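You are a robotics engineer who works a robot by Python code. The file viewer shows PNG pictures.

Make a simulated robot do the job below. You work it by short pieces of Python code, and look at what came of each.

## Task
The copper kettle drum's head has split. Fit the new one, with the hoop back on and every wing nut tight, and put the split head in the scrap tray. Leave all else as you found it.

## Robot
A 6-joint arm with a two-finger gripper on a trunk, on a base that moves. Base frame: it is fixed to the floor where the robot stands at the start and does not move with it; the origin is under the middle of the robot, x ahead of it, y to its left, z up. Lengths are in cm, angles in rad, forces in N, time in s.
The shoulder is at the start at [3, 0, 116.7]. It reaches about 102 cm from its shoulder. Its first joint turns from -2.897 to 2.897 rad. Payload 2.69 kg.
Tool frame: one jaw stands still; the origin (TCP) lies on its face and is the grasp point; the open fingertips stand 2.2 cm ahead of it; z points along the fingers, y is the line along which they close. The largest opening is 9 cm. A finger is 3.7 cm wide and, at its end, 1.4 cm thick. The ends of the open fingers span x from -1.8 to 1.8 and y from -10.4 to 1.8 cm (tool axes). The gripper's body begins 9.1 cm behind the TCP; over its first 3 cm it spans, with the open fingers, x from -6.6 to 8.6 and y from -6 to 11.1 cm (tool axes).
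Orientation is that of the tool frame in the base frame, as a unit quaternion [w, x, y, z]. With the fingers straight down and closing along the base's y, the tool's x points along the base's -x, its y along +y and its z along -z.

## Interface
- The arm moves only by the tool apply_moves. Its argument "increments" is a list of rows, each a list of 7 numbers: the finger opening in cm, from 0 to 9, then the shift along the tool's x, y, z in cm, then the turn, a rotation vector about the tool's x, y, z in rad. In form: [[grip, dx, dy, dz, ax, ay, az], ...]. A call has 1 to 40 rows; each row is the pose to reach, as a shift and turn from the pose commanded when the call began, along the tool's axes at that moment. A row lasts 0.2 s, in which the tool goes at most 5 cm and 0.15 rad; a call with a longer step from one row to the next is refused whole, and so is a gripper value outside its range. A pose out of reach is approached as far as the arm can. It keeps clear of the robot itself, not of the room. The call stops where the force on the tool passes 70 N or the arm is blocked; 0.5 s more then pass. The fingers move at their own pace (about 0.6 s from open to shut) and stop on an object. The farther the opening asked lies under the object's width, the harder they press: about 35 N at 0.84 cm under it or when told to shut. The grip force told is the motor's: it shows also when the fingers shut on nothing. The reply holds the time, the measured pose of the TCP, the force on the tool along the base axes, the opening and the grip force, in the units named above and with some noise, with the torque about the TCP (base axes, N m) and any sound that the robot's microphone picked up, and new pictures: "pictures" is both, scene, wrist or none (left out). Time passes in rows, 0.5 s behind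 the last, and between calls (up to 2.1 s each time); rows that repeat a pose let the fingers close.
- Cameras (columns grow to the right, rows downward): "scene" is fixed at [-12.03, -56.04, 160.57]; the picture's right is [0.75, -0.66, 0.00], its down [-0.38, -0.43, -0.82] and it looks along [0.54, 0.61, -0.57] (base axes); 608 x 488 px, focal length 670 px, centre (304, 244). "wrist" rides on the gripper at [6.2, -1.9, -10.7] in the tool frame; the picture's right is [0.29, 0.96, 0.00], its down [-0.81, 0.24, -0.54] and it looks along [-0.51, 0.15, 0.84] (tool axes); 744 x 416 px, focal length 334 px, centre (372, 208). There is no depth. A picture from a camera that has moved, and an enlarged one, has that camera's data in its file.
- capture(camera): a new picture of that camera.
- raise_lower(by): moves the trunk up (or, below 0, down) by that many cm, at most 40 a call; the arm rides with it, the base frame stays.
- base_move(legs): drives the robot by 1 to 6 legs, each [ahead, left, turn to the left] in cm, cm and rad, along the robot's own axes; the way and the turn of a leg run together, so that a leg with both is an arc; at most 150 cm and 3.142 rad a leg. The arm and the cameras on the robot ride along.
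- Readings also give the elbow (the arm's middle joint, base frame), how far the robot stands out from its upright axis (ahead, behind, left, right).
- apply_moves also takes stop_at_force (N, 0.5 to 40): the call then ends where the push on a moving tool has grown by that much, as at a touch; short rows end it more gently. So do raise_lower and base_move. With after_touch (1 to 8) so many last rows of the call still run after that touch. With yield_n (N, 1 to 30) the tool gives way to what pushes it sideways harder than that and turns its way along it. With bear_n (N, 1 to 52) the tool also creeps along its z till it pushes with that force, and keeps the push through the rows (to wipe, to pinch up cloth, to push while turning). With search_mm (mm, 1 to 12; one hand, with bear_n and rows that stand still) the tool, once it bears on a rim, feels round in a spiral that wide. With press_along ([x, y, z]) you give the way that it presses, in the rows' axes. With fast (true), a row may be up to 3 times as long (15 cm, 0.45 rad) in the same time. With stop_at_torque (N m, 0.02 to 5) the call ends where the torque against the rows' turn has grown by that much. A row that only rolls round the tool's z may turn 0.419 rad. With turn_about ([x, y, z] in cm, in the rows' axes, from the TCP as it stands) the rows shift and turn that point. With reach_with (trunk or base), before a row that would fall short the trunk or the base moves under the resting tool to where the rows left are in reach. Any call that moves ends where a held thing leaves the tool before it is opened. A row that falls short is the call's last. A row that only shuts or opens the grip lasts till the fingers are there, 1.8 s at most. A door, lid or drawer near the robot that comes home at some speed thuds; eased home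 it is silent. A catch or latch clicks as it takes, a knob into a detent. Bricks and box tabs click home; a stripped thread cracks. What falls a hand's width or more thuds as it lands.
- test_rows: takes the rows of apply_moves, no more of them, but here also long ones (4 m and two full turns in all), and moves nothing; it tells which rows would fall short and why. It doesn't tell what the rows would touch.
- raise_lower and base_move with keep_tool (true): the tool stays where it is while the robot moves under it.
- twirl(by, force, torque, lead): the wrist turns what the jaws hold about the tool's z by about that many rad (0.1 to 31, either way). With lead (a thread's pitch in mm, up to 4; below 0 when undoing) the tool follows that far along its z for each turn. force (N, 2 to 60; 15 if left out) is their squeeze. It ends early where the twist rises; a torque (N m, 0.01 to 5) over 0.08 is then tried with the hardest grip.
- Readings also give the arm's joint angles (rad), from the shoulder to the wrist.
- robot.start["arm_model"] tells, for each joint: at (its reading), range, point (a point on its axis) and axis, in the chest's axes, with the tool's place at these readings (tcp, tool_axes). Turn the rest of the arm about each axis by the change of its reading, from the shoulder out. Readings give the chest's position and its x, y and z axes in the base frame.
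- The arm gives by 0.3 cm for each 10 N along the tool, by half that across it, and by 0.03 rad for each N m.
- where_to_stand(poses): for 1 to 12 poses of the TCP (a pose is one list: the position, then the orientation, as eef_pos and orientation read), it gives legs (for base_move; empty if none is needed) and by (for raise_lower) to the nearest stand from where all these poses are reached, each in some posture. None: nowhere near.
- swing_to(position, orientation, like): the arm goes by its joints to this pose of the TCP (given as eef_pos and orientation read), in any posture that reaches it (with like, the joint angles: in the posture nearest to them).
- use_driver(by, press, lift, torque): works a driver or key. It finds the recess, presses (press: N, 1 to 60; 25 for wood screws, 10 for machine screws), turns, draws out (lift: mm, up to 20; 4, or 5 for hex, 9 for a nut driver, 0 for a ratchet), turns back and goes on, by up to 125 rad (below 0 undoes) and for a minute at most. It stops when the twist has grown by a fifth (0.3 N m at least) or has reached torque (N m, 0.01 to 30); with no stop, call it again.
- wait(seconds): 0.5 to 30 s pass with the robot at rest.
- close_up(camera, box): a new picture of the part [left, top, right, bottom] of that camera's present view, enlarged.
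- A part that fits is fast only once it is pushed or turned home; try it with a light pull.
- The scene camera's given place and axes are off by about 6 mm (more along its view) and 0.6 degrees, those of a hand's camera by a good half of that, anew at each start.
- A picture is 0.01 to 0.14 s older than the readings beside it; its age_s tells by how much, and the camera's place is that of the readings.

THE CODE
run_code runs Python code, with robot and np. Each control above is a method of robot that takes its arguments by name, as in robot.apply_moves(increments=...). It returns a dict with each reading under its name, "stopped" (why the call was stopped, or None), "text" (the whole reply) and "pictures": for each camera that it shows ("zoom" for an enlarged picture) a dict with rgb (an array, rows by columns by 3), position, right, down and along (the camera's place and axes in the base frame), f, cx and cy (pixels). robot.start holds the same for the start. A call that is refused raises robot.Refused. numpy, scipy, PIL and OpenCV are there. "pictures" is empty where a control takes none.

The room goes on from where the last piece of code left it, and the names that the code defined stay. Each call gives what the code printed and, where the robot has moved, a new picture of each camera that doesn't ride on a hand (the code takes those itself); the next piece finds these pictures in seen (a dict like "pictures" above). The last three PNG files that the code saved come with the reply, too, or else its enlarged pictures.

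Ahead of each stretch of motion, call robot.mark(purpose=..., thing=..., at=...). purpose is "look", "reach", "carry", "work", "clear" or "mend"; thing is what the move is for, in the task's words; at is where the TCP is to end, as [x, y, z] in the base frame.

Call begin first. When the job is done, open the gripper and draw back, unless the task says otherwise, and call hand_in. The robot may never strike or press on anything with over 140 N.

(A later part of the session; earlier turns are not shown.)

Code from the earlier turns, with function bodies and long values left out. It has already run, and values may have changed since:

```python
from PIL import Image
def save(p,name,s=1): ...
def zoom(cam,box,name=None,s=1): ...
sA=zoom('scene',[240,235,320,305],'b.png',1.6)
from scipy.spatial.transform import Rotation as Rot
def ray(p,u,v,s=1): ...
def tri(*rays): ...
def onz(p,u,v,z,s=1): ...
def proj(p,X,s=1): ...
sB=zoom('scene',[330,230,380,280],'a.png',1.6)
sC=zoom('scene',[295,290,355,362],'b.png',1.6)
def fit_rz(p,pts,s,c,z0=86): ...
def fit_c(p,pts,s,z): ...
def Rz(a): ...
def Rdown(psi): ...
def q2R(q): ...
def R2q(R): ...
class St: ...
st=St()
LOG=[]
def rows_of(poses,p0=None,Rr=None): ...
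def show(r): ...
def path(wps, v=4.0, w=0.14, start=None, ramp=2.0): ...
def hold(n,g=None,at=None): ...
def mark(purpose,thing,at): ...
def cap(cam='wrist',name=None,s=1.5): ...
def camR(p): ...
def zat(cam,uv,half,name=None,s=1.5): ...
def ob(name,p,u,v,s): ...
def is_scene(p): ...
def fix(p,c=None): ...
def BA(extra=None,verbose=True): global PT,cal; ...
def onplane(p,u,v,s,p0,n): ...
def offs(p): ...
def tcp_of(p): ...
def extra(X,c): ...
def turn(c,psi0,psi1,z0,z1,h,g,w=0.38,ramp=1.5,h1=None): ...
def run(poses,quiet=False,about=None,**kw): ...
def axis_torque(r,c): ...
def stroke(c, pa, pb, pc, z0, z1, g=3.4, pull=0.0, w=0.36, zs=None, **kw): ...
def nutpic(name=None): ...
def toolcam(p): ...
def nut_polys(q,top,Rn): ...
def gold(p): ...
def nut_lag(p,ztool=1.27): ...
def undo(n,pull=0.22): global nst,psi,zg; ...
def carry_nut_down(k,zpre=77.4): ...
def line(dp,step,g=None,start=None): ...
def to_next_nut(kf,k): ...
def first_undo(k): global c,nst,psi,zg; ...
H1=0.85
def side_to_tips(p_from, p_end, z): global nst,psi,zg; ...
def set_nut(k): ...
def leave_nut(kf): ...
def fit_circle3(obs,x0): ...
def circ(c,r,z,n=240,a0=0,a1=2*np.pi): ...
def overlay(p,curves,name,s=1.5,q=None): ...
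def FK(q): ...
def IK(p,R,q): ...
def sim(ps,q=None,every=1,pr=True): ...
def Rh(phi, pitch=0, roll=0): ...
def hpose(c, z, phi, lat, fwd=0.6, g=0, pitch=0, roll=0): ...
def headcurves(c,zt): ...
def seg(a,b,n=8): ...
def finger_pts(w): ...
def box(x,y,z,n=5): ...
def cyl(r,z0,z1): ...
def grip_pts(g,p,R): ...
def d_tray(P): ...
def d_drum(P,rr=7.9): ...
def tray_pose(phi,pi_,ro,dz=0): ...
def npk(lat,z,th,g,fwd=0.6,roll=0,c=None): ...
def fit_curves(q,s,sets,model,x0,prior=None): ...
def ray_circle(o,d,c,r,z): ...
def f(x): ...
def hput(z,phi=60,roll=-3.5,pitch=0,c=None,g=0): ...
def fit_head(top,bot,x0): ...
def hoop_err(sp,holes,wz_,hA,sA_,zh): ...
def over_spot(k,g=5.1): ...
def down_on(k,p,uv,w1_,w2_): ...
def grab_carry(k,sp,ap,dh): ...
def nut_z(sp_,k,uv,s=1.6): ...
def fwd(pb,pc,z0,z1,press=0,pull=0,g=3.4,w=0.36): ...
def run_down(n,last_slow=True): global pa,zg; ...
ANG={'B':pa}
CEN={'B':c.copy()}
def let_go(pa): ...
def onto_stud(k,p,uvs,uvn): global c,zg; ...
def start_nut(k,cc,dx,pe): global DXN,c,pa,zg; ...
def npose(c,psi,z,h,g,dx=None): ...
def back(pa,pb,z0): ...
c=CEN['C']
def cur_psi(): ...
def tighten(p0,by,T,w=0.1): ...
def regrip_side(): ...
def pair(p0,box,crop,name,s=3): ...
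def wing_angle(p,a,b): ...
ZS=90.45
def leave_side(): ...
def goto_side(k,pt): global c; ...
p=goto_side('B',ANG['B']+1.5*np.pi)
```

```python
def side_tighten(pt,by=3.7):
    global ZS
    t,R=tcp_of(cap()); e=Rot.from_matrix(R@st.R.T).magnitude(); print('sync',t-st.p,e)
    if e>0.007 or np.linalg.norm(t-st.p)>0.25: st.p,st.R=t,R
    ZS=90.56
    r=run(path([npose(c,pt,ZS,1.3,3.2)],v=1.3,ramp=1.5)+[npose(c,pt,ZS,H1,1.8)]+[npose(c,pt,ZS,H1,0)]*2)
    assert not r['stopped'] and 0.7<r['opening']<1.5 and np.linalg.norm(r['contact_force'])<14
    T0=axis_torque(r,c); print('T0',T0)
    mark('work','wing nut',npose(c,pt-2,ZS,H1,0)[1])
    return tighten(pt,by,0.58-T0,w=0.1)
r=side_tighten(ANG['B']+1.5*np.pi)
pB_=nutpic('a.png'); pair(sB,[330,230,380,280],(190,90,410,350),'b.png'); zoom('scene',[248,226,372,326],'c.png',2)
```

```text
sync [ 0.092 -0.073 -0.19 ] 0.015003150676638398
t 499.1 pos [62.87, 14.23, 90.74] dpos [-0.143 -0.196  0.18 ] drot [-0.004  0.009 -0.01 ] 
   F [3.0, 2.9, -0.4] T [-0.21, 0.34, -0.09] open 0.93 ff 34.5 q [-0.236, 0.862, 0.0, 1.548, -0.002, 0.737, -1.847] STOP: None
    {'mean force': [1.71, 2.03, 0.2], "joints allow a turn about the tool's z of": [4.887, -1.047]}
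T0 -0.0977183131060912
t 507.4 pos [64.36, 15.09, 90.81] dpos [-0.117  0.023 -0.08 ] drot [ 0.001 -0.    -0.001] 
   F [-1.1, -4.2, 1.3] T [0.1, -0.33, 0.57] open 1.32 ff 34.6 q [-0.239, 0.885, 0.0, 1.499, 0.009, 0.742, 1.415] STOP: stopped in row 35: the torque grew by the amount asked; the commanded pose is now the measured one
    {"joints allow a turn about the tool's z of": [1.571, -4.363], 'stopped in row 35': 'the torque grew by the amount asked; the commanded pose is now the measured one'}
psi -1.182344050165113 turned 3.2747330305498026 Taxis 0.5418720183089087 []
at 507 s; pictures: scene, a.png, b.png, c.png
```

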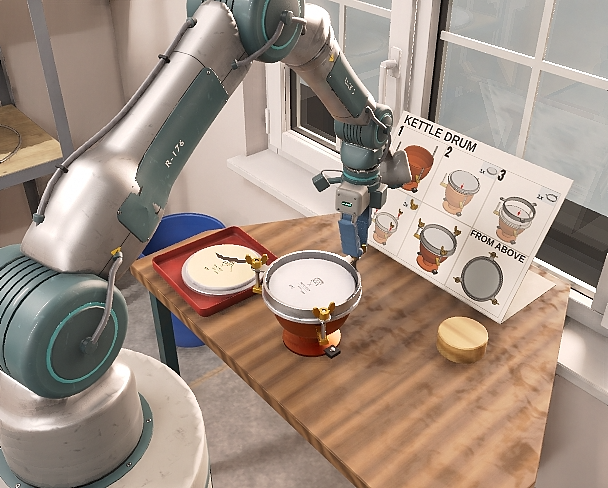

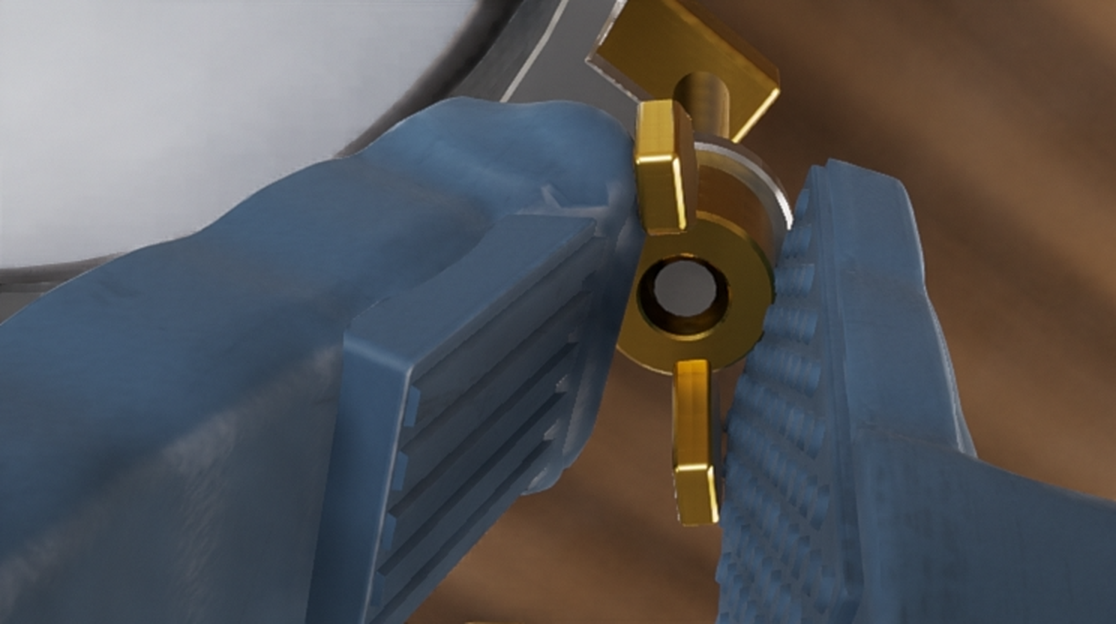

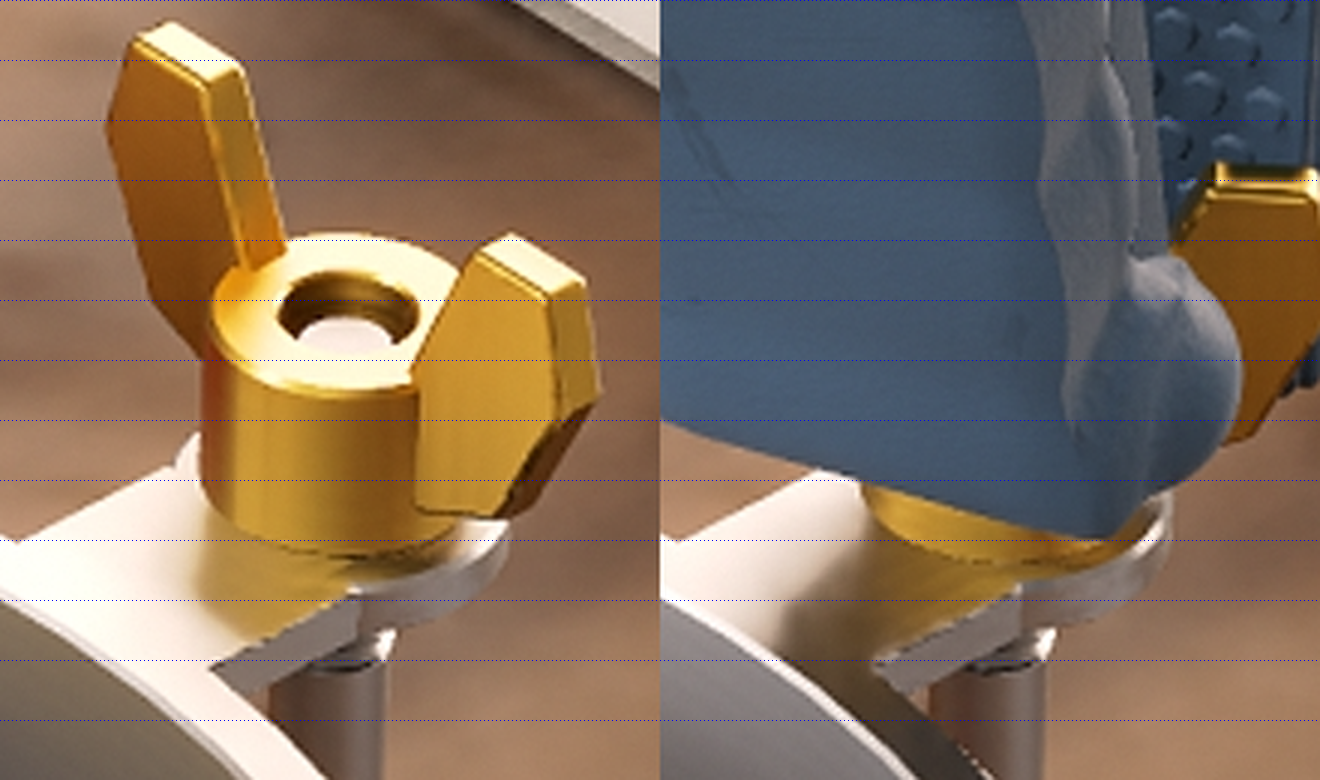

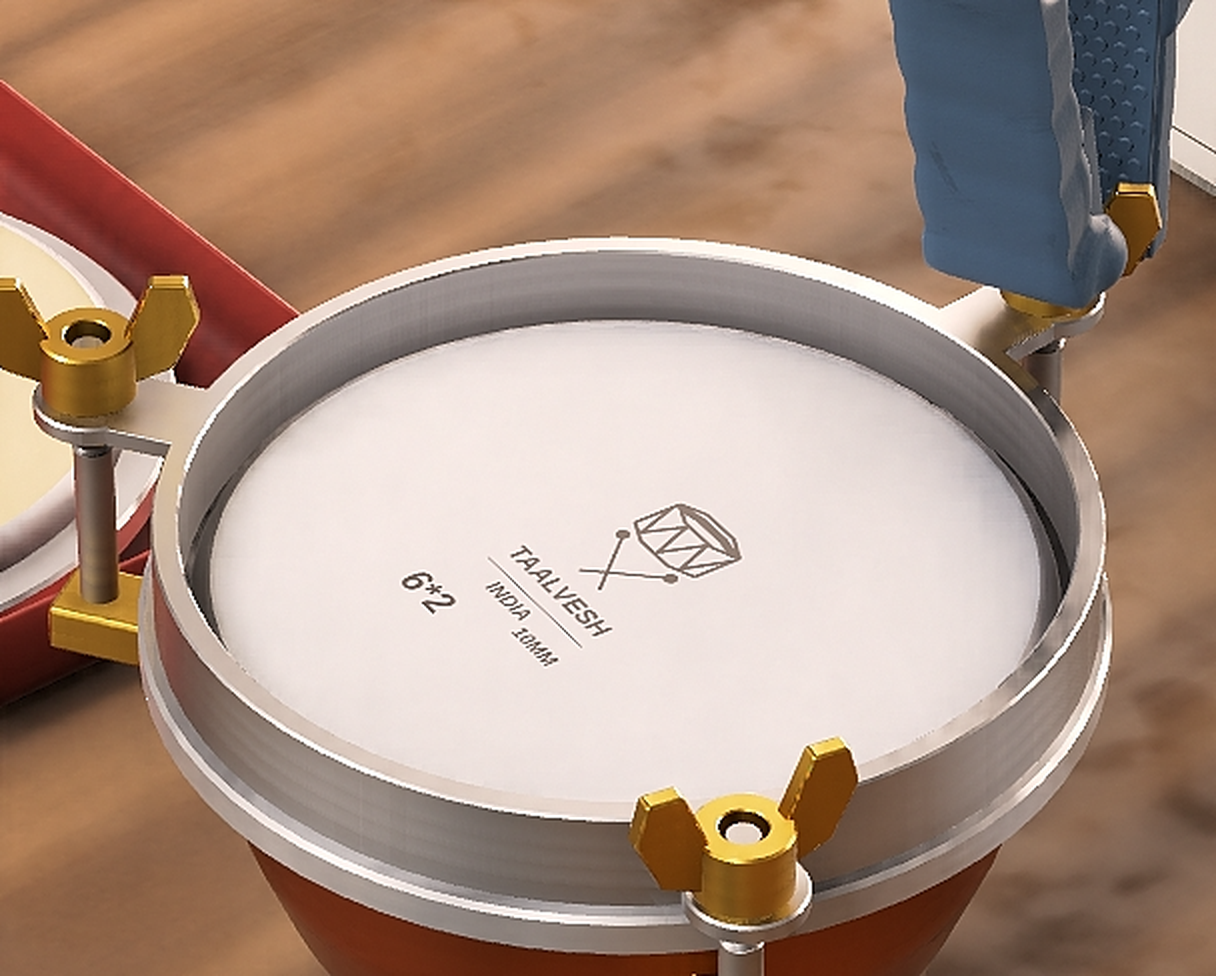

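```python
pt=ANG['A']+1.5*np.pi
p=goto_side('A',pt)
r=side_tighten(pt,3.85)
pA_=nutpic('a.png'); zoom('scene',[240,226,372,336],'c.png',2)
```

```text
t 514.7 pos [47.18, 23.4, 93.71] dpos [ 0.084  0.258 -0.09 ] drot [ 0.001  0.004 -0.011] 
   F [1.0, 0.9, 1.1] T [0.03, 0.0, 0.01] open 3.25 ff 0.0 q [-0.489, 0.616, 0.0, 1.972, 0.005, 0.555, -1.958] STOP: None
    {"joints allow a turn about the tool's z of": [4.887, -1.047]}
sync [ 0.056  0.379 -0.047] 0.010868573906972729
t 516.6 pos [47.39, 23.55, 90.71] dpos [-0.119 -0.094  0.15 ] drot [-0.003 -0.001 -0.005] 
   F [1.5, 1.3, 6.2] T [-0.2, 0.18, -0.05] open 0.98 ff 34.9 q [-0.489, 0.682, 0.0, 1.962, -0.007, 0.496, -1.953] STOP: None
    {'mean force': [1.71, 1.75, 4.01], "joints allow a turn about the tool's z of": [4.887, -1.047]}
T0 -0.0482419269543733
t 524.9 pos [48.62, 24.69, 90.53] dpos [-0.267  0.244  0.008] drot [ 0.008 -0.006 -0.005] 
   F [-8.0, 11.1, 0.8] T [0.18, -0.24, -0.01] open 0.98 ff 35.1 q [-0.49, 0.703, 0.0, 1.916, 0.01, 0.511, 1.883] STOP: None
    {"joints allow a turn about the tool's z of": [1.047, -4.887]}
psi -1.3976110196153106 turned 3.85 Taxis 0.09465642564380482 []
at 525 s; pictures: scene, b.png, a.png, c.png
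```

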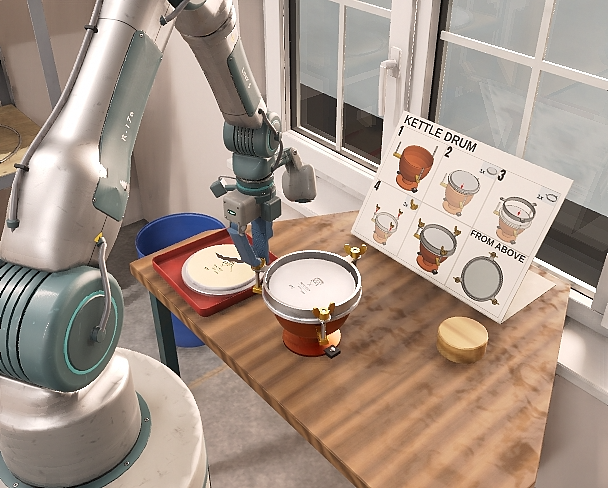

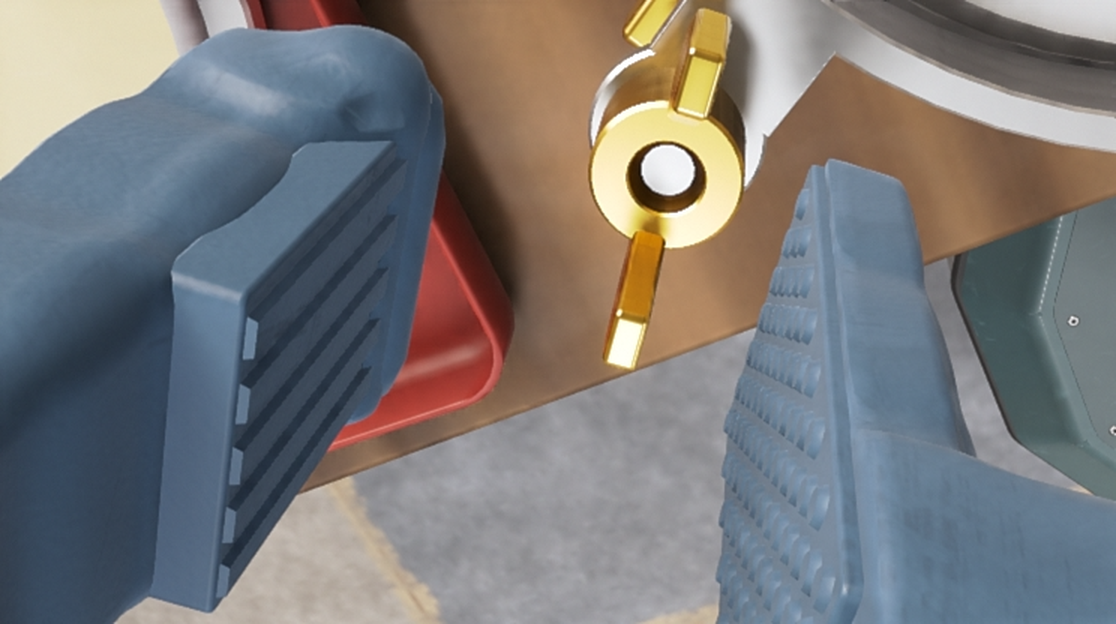

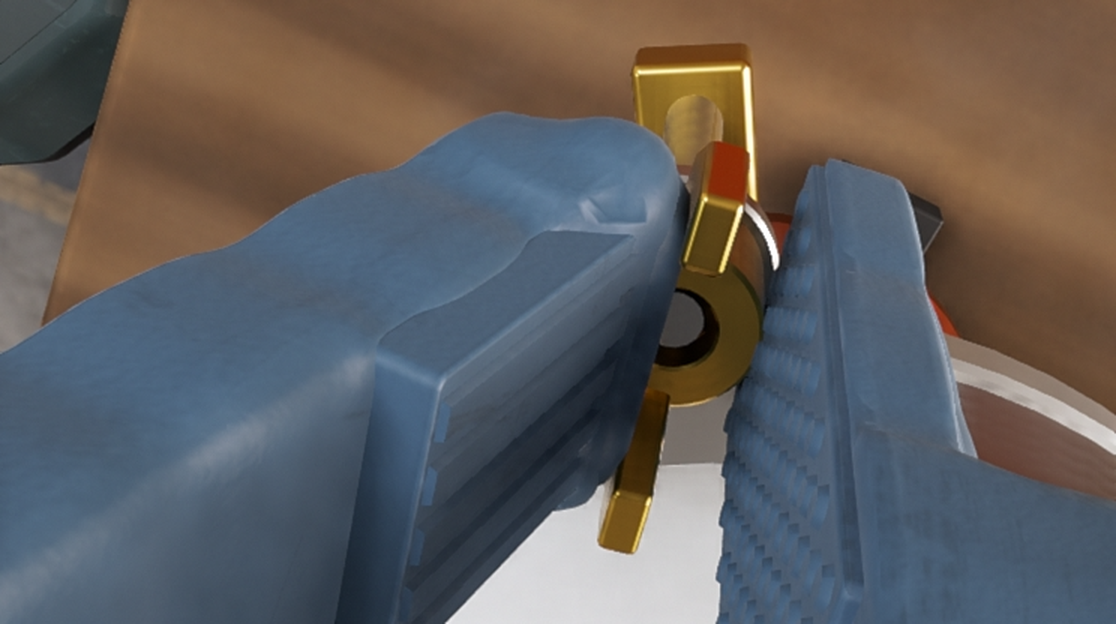

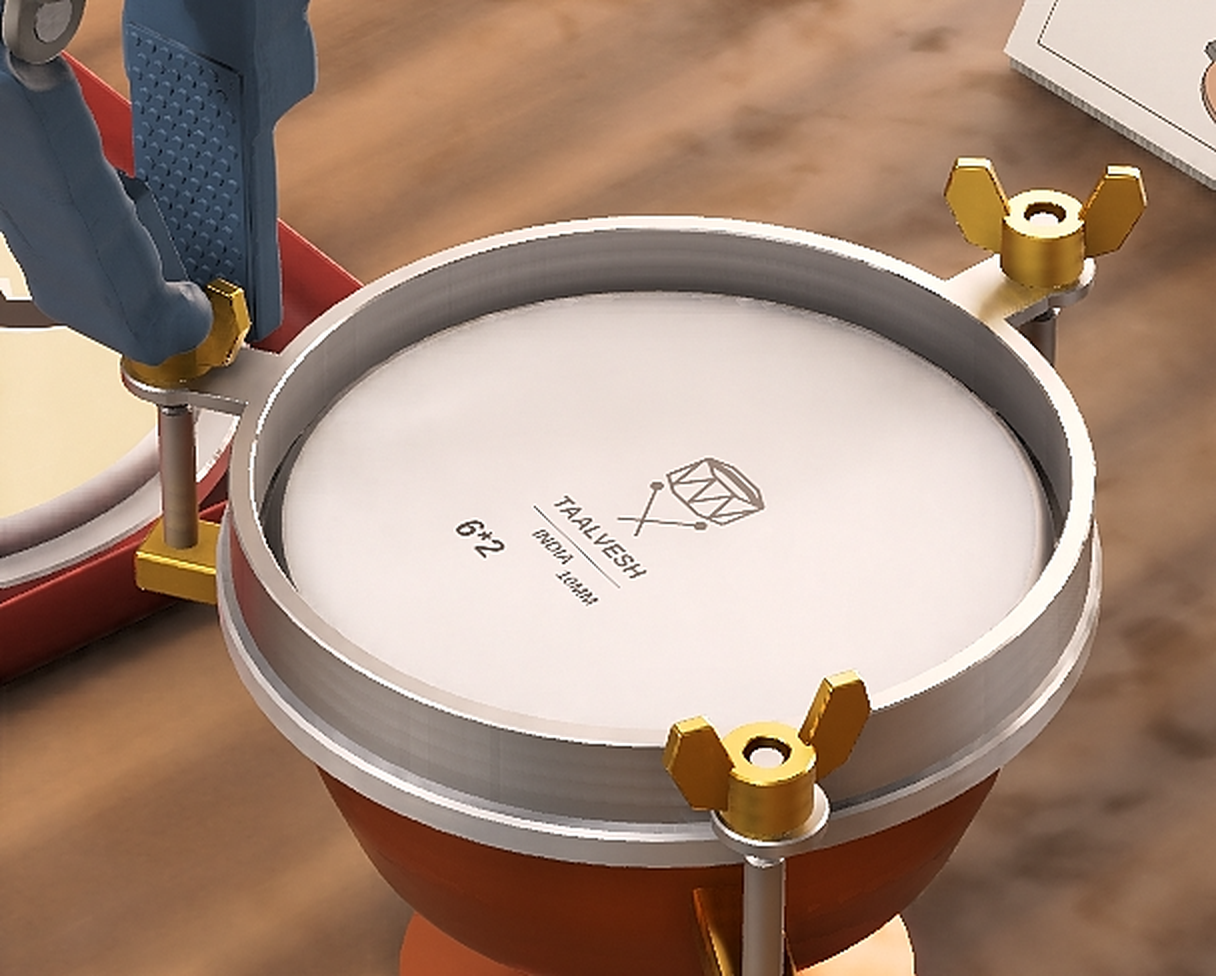

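```python
print(c,cur_psi(),st.p,st.g,ZS)
```

```text
[48.05 24.3 ] -1.3976110196153106 [48.887 24.446 90.522] 0 90.56
at 525 s; pictures: none, as the robot has not moved
```

```python
c=c+np.array([-0.13,0.18])
mark('work','wing nut',npose(c,cur_psi()-1.0,ZS,H1,0)[1])
r=tighten(cur_psi(),1.0,0.55,w=0.08)
print(r['text'])
```

```text
t 530.0 pos [48.4, 23.82, 90.58] dpos [-0.096 -0.035  0.03 ] drot [-0.006 -0.011  0.016] 
   F [3.9, 1.1, 0.0] T [-0.16, -0.37, 0.49] open 1.03 ff 34.9 q [-0.489, 0.695, 0.0, 1.934, -0.024, 0.504, 2.892] STOP: None
    {"joints allow a turn about the tool's z of": [0.0, -5.76]}
psi -2.3976110196153106 turned 1.0 Taxis 0.5207230727009419 []
time: 530.0
eef_pos: [48.4, 23.82, 90.58]
orientation: [0.005, 0.929, 0.371, 0.004]
contact_force: [3.9, 1.1, 0.0]
wrist_torque: [-0.16, -0.37, 0.49]
opening: 1.03
finger_force: 34.9
joint angles: [-0.489, 0.695, 0.0, 1.934, -0.024, 0.504, 2.892]
elbow: [28.61, 13.74, 145.33]
joints allow a turn about the tool's z of: [0.0, -5.76]
trunk travel left (down, up): [-23.6, 30.4]
robot x, y, heading: [0.07, -0.03, -0.0]
stands out: [58.3, 27.0, 31.9, 27.0]
chest position: [0.38, 0.18, 116.65]
chest axes: [[1.0, -0.0001, -0.0033], [0.0001, 1.0, -0.0016], [0.0033, 0.0016, 1.0]]
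at 530 s; pictures: scene
```

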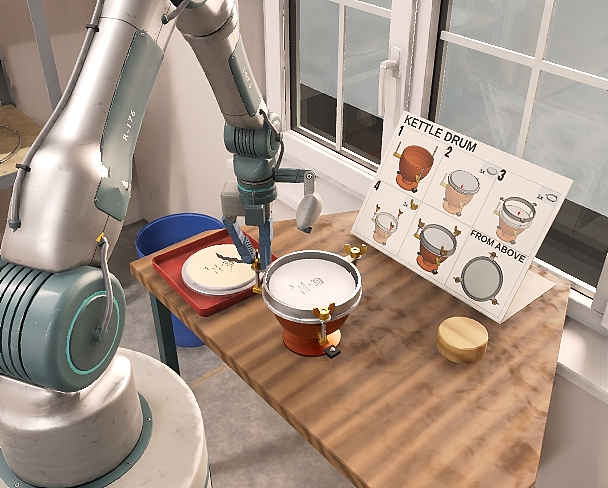

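```python
mark('work','wing nut',npose(c,cur_psi()+np.pi,ZS,H1,0)[1])
print(cur_psi(), st.p, c)
for l in LOG[-14:]:
    r_=l[2]; print(r_['time'], np.round(np.arctan2(-l[1][0,1],l[1][1,1]),3), r_['eef_pos'], r_['contact_force'], r_['wrist_torque'], r_['opening'], r_['stopped'])
nutpic('a.png')
```

```text
-2.3976110196153106 [48.496 23.855 90.55 ] [47.92 24.48]
482.4 0.354 [47.35, 6.89, 90.63] [1.2, -1.7, 0.7] [0.39, 0.06, 0.02] 0.94 None
485.5 0.022 [47.5, 6.85, 90.67] [2.2, -2.2, 0.4] [0.35, -0.03, 0.05] 0.94 stopped in row 8: the torque grew by the amount asked; the commanded pose is now the measured one
487.1 -0.298 [47.89, 6.78, 90.76] [-2.6, 0.3, 3.7] [0.41, 0.02, 0.42] 1.1 None
488.6 -0.548 [48.08, 6.43, 90.67] [-1.5, -0.4, 6.4] [0.4, 0.05, 0.55] 1.25 None
489.6 -0.648 [48.12, 6.51, 90.63] [-3.7, -3.1, 5.9] [0.33, 0.05, 0.61] 1.28 None
492.6 -0.528 [48.34, 7.12, 93.83] [-0.5, -0.2, -0.6] [0.01, -0.03, -0.02] 3.26 None
497.0 2.092 [62.34, 14.04, 93.75] [0.7, 0.7, -0.7] [-0.02, -0.01, -0.01] 3.26 None
499.1 2.092 [62.87, 14.23, 90.74] [3.0, 2.9, -0.4] [-0.21, 0.34, -0.09] 0.93 None
507.4 -1.182 [64.36, 15.09, 90.81] [-1.1, -4.2, 1.3] [0.1, -0.33, 0.57] 1.32 stopped in row 35: the torque grew by the amount asked; the commanded pose is now the measured one
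508.7 -1.062 [65.09, 15.66, 93.62] [0.3, -0.8, -0.1] [-0.05, 0.0, 0.02] 3.25 None
514.7 2.452 [47.18, 23.4, 93.71] [1.0, 0.9, 1.1] [0.03, 0.0, 0.01] 3.25 None
516.6 2.452 [47.39, 23.55, 90.71] [1.5, 1.3, 6.2] [-0.2, 0.18, -0.05] 0.98 None
524.9 -1.398 [48.62, 24.69, 90.53] [-8.0, 11.1, 0.8] [0.18, -0.24, -0.01] 0.98 None
530.0 -2.398 [48.4, 23.82, 90.58] [3.9, 1.1, 0.0] [-0.16, -0.37, 0.49] 1.03 None
at 530 s; pictures: a.png
```

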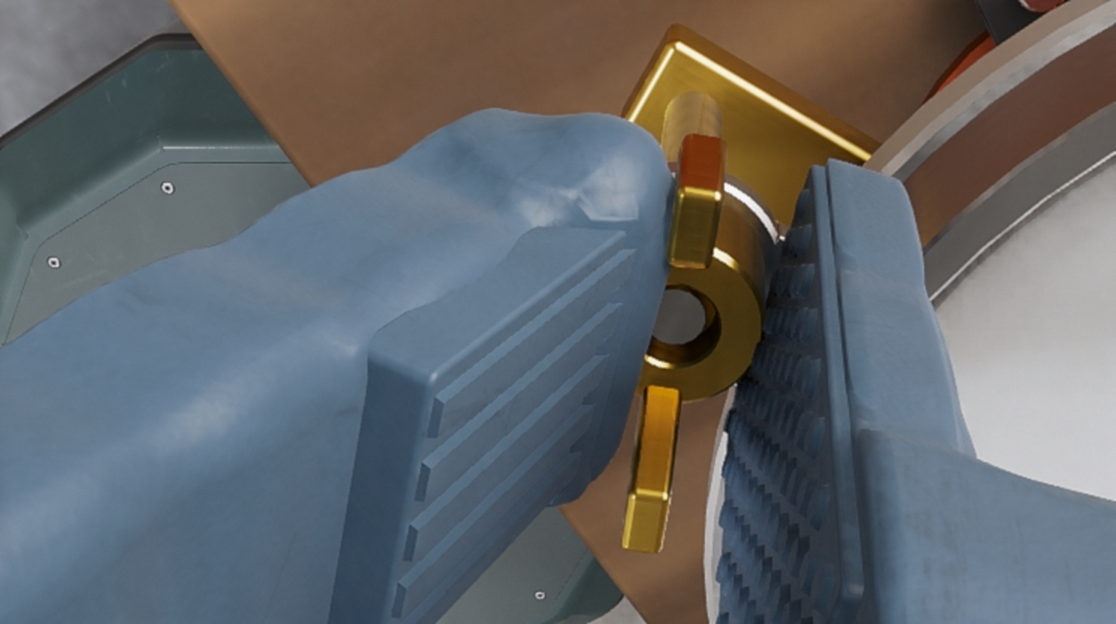

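```python
p0=cur_psi(); p1=p0+np.pi+0.15
ps=[npose(c,p0+0.03,ZS,H1,5.1),npose(c,p0+0.06,ZS,1.6,5.1),npose(c,p0+0.12,ZS,2.55,5.1)]+turn(c,p0+0.12,p1,ZS,ZS,2.55,5.1,w=0.40,ramp=1.5)
ps+=[npose(c,p1,ZS,1.7,3.4),npose(c,p1,ZS,H1+0.05,1.8)]+[npose(c,p1,ZS,H1,0)]*2
mark('work','wing nut',ps[-1][1])
r=run(ps,fast=True); T0=axis_torque(r,c); print(T0)
nutpic('a.png')
```

```text
t 534.0 pos [47.27, 24.88, 90.51] dpos [ 0.013 -0.132 -0.05 ] drot [ 0.006  0.005 -0.007] 
   F [3.1, -0.1, 0.2] T [0.16, 0.27, -0.16] open 0.94 ff 34.9 q [-0.51, 0.689, 0.0, 1.946, 0.014, 0.506, -0.386] STOP: None
    {"joints allow a turn about the tool's z of": [3.316, -2.618]}
-0.17584071242981214
at 534 s; pictures: scene, a.png
```

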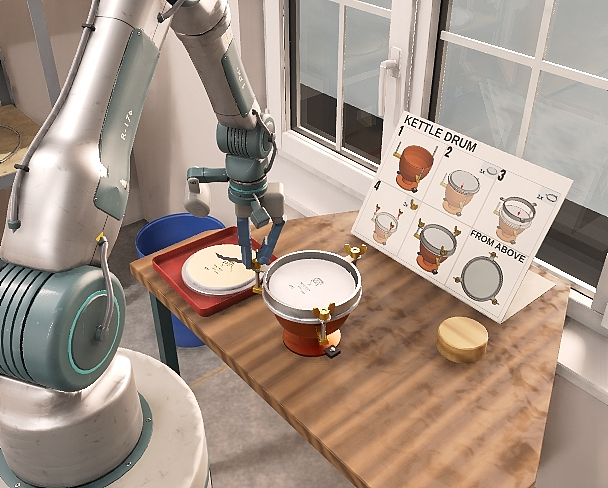

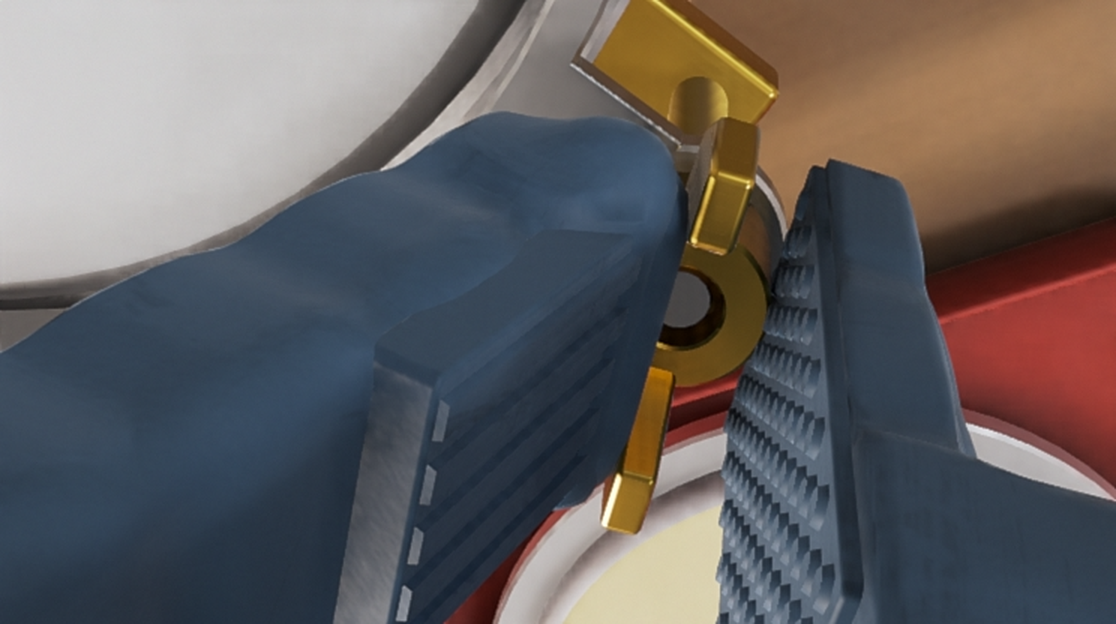

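```python
mark('work','wing nut',npose(c,cur_psi()-0.55,ZS,H1,0)[1])
r=tighten(cur_psi(),0.55,0.58-T0,w=0.07)
nutpic('a.png')
```

```text
t 537.3 pos [47.72, 25.11, 90.71] dpos [ 0.087 -0.17   0.155] drot [0.003 0.005 0.02 ] 
   F [7.5, -2.6, 3.1] T [0.16, 0.2, 0.72] open 1.24 ff 34.9 q [-0.511, 0.695, 0.0, 1.93, 0.007, 0.515, 0.14] STOP: None
    {"joints allow a turn about the tool's z of": [2.793, -3.142]}
psi 0.3439816339744824 turned 0.55 Taxis 0.6674374779538848 []
at 537 s; pictures: scene, a.png
```

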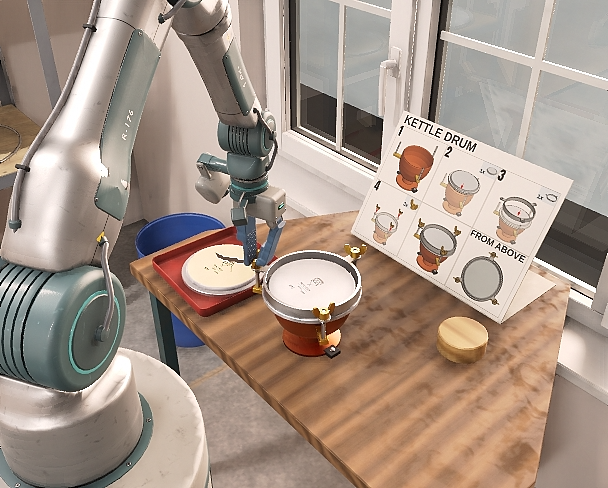

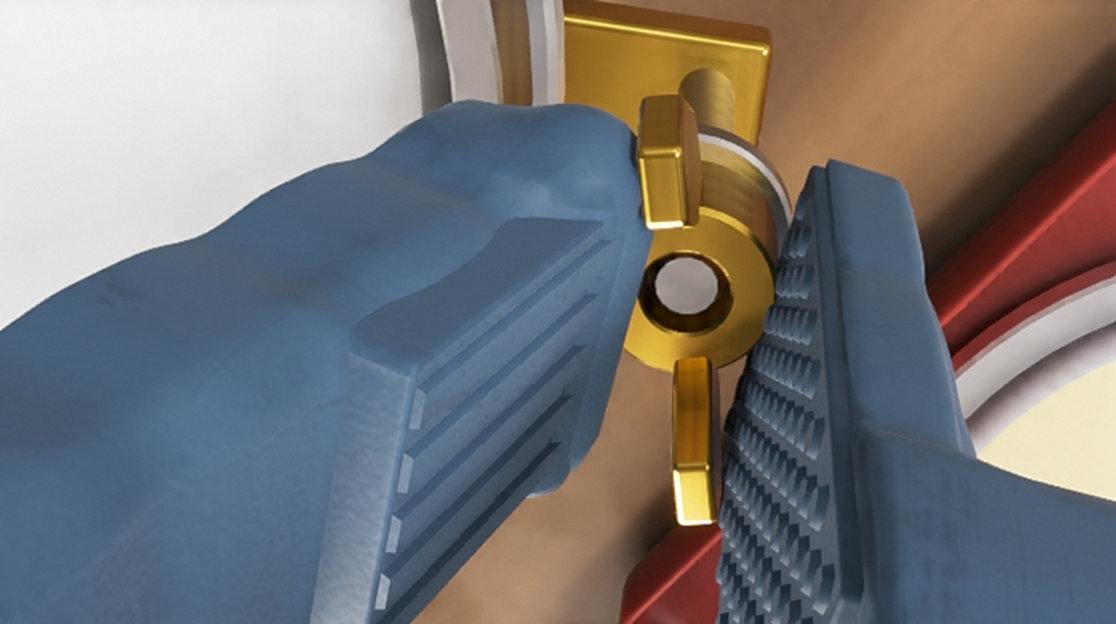

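```python
ps=leave_side()
end=np.array([34,31,104.0])
mark('clear','wing nut',end)
Rl=ps[-1][2]
ps+=path([(6,ps[-1][1]+np.array([-1,0.4,4.0]),Rl),(9,end,Rl)],start=ps[-1],v=3.5,ramp=1.5)
r=run(ps); print(r['text'])
zoom('scene',[240,226,372,366],'c.png',2)
zoom('scene',[140,205,310,335],'t.png',2)
zoom('scene',[345,105,580,325],'i.png',2)
```

```text
t 541.2 pos [34.13, 30.99, 104.02] dpos [ 0.13 -0.01  0.02] drot [-0.009  0.002  0.   ] 
   F [1.8, 0.0, 0.2] T [0.0, -0.02, -0.02] open 9.01 ff 0.0 q [-0.787, 0.319, 0.0, 2.119, -0.009, 0.709, 0.33] STOP: None
    {"joints allow a turn about the tool's z of": [2.618, -3.316]}
time: 541.2
eef_pos: [34.13, 30.99, 104.02]
orientation: [-0.002, -0.23, 0.973, -0.004]
contact_force: [1.8, 0.0, 0.2]
wrist_torque: [0.0, -0.02, -0.02]
opening: 9.01
finger_force: 0.0
joint angles: [-0.787, 0.319, 0.0, 2.119, -0.009, 0.709, 0.33]
elbow: [14.8, 11.57, 153.97]
joints allow a turn about the tool's z of: [2.618, -3.316]
trunk travel left (down, up): [-23.5, 30.5]
robot x, y, heading: [0.07, -0.03, -0.0]
stands out: [40.5, 27.0, 44.0, 27.0]
chest position: [0.15, 0.23, 116.64]
chest axes: [[1.0, 0.0, -0.002], [0.0, 1.0, -0.0015], [0.002, 0.0015, 1.0]]
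at 541 s; pictures: scene, c.png, t.png, i.png
```

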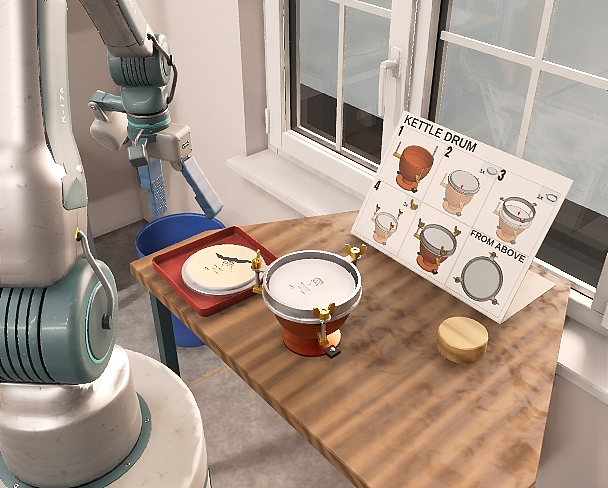

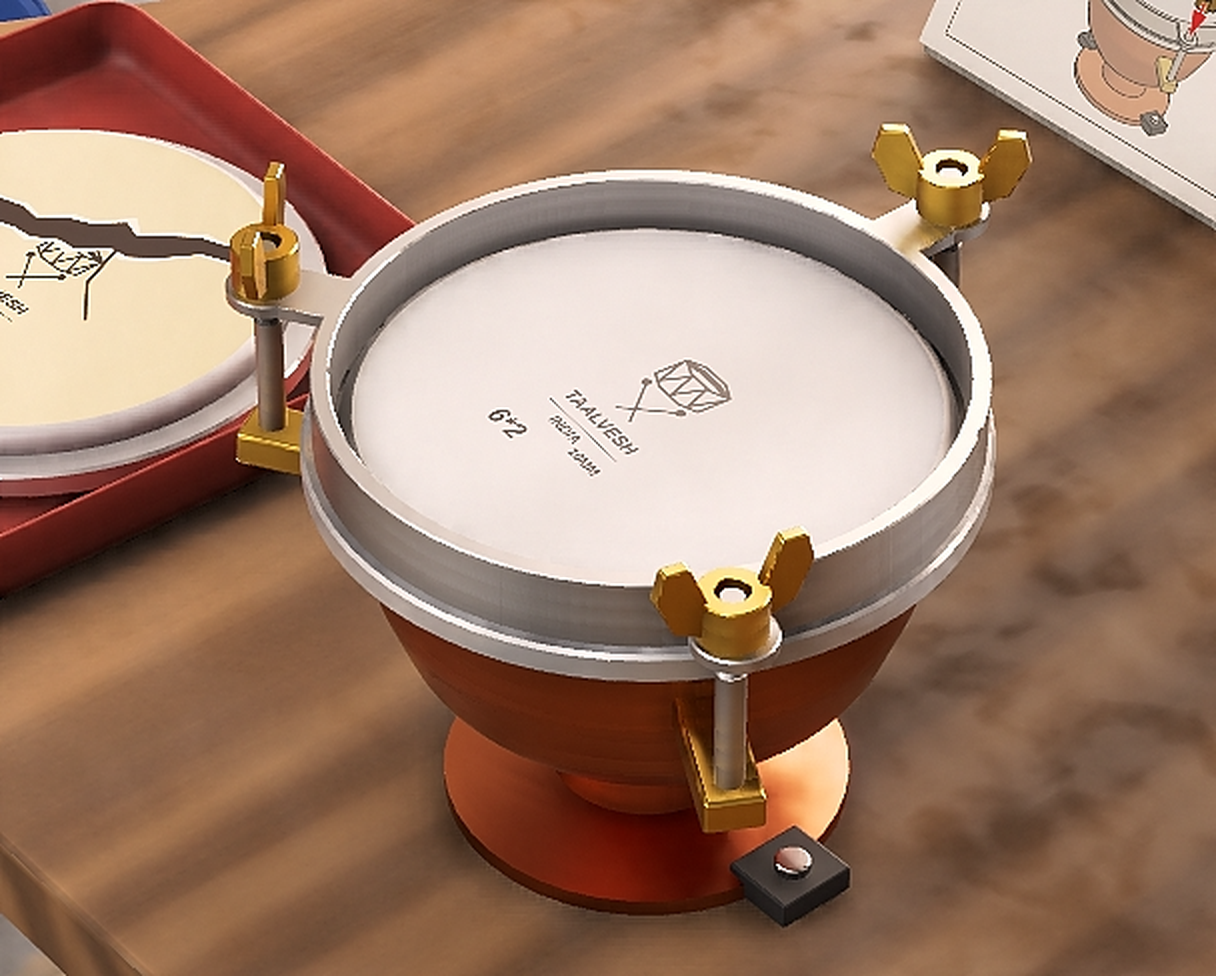

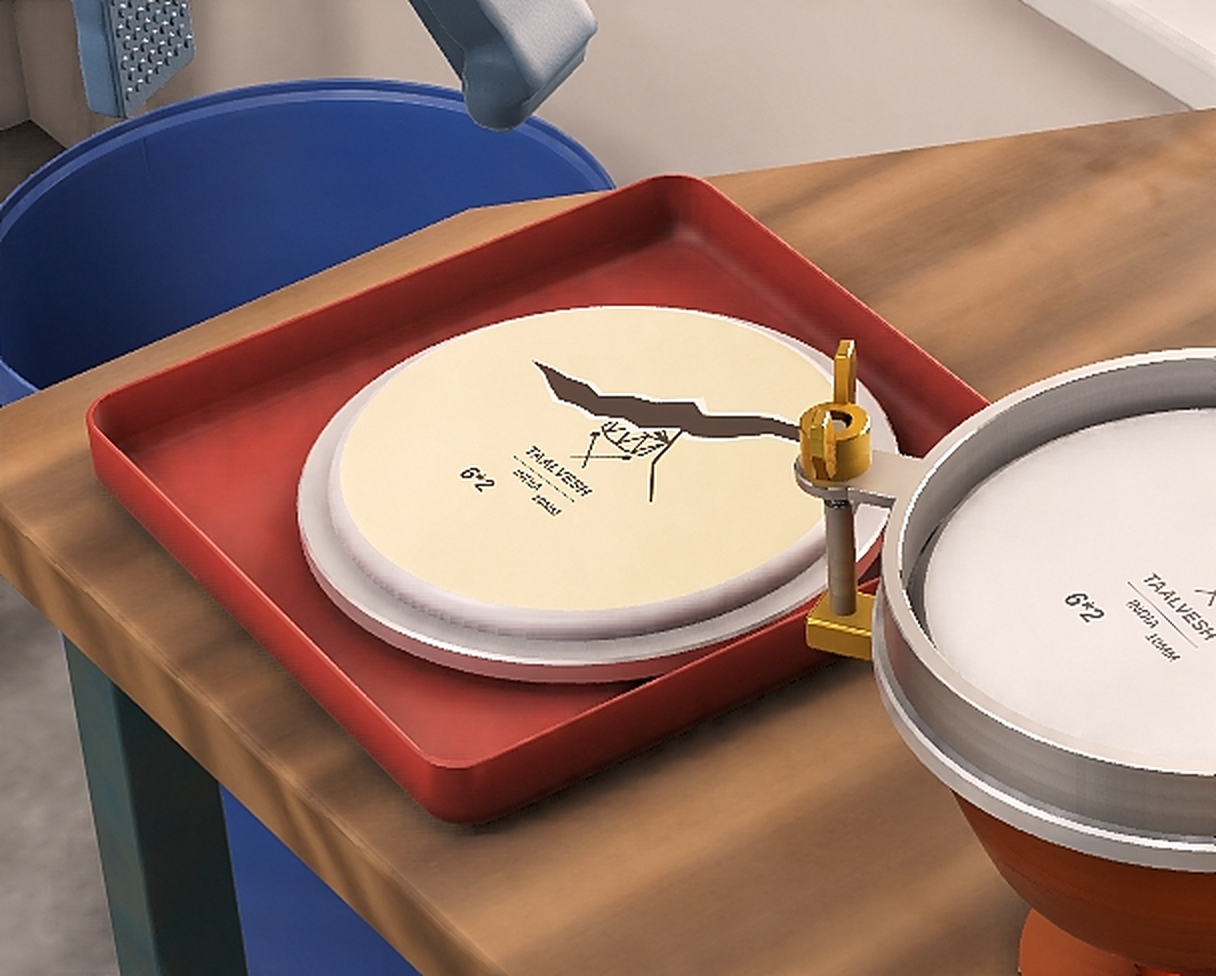

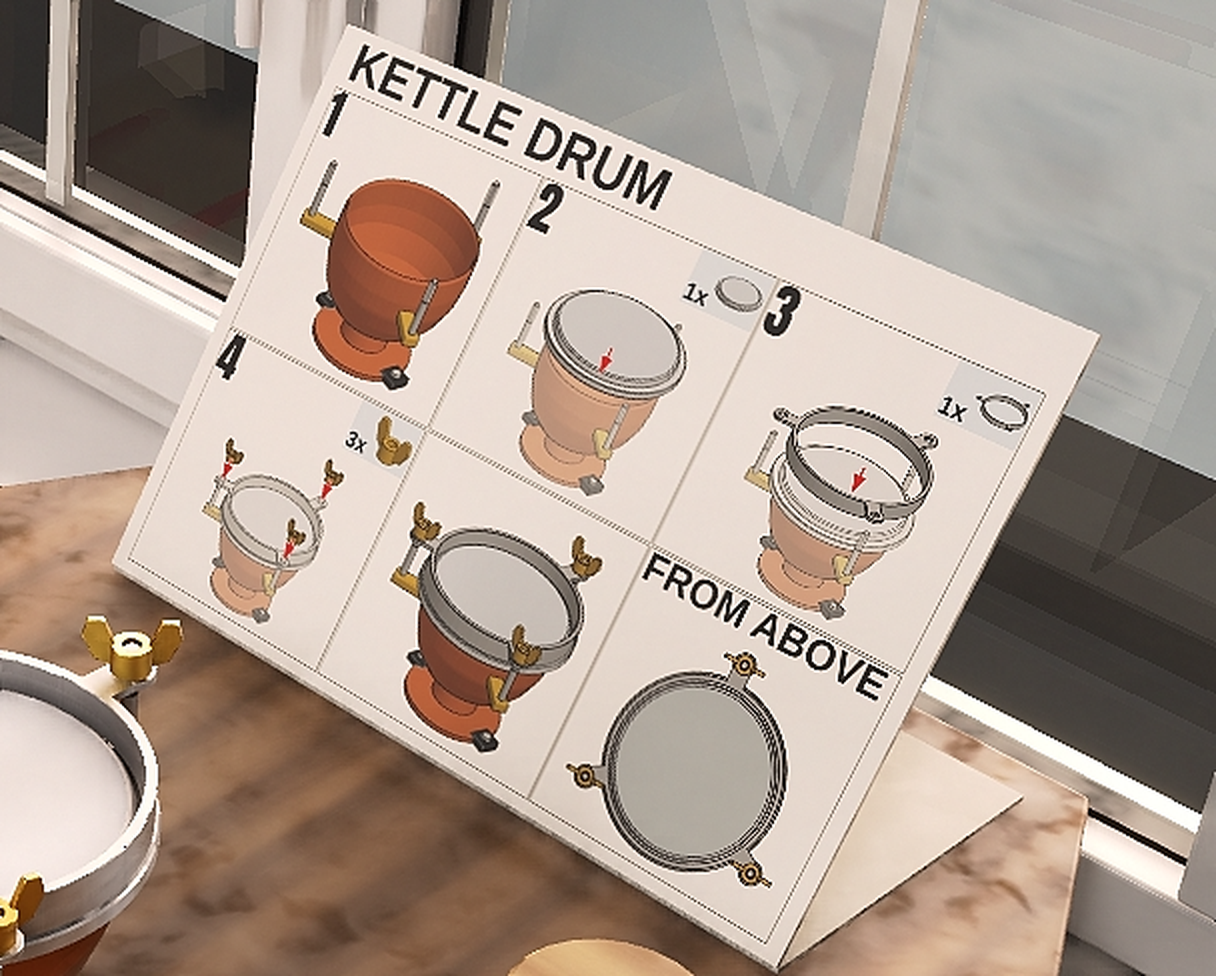

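```python
from PIL import Image
a=np.array(robot.start['pictures']['scene']['rgb']); b=np.array(seen['scene']['rgb'])
crop=lambda x: x[190:390,120:580]
im=np.vstack([crop(a),crop(b)]).astype(np.uint8)
Image.fromarray(im).resize((im.shape[1]*3,im.shape[0]*3),Image.LANCZOS).save('cmp.png')
```

```text
at 541 s; pictures: cmp.png
```

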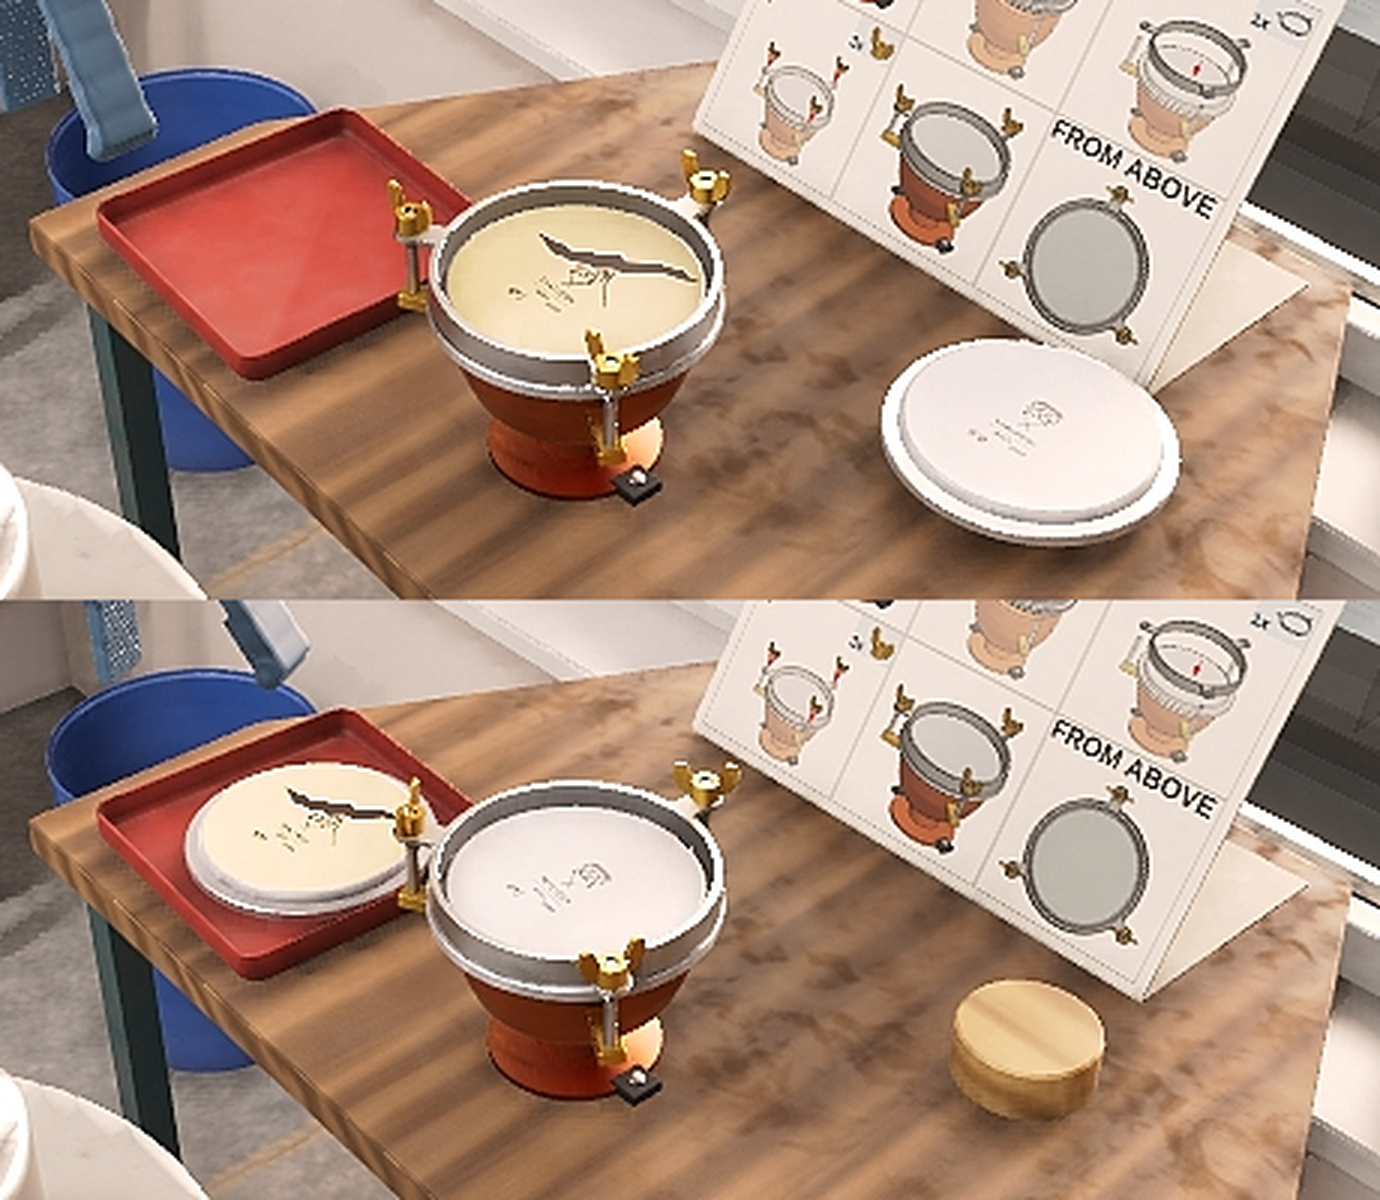

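Request:
hand_in()

```text
Handed in.
```

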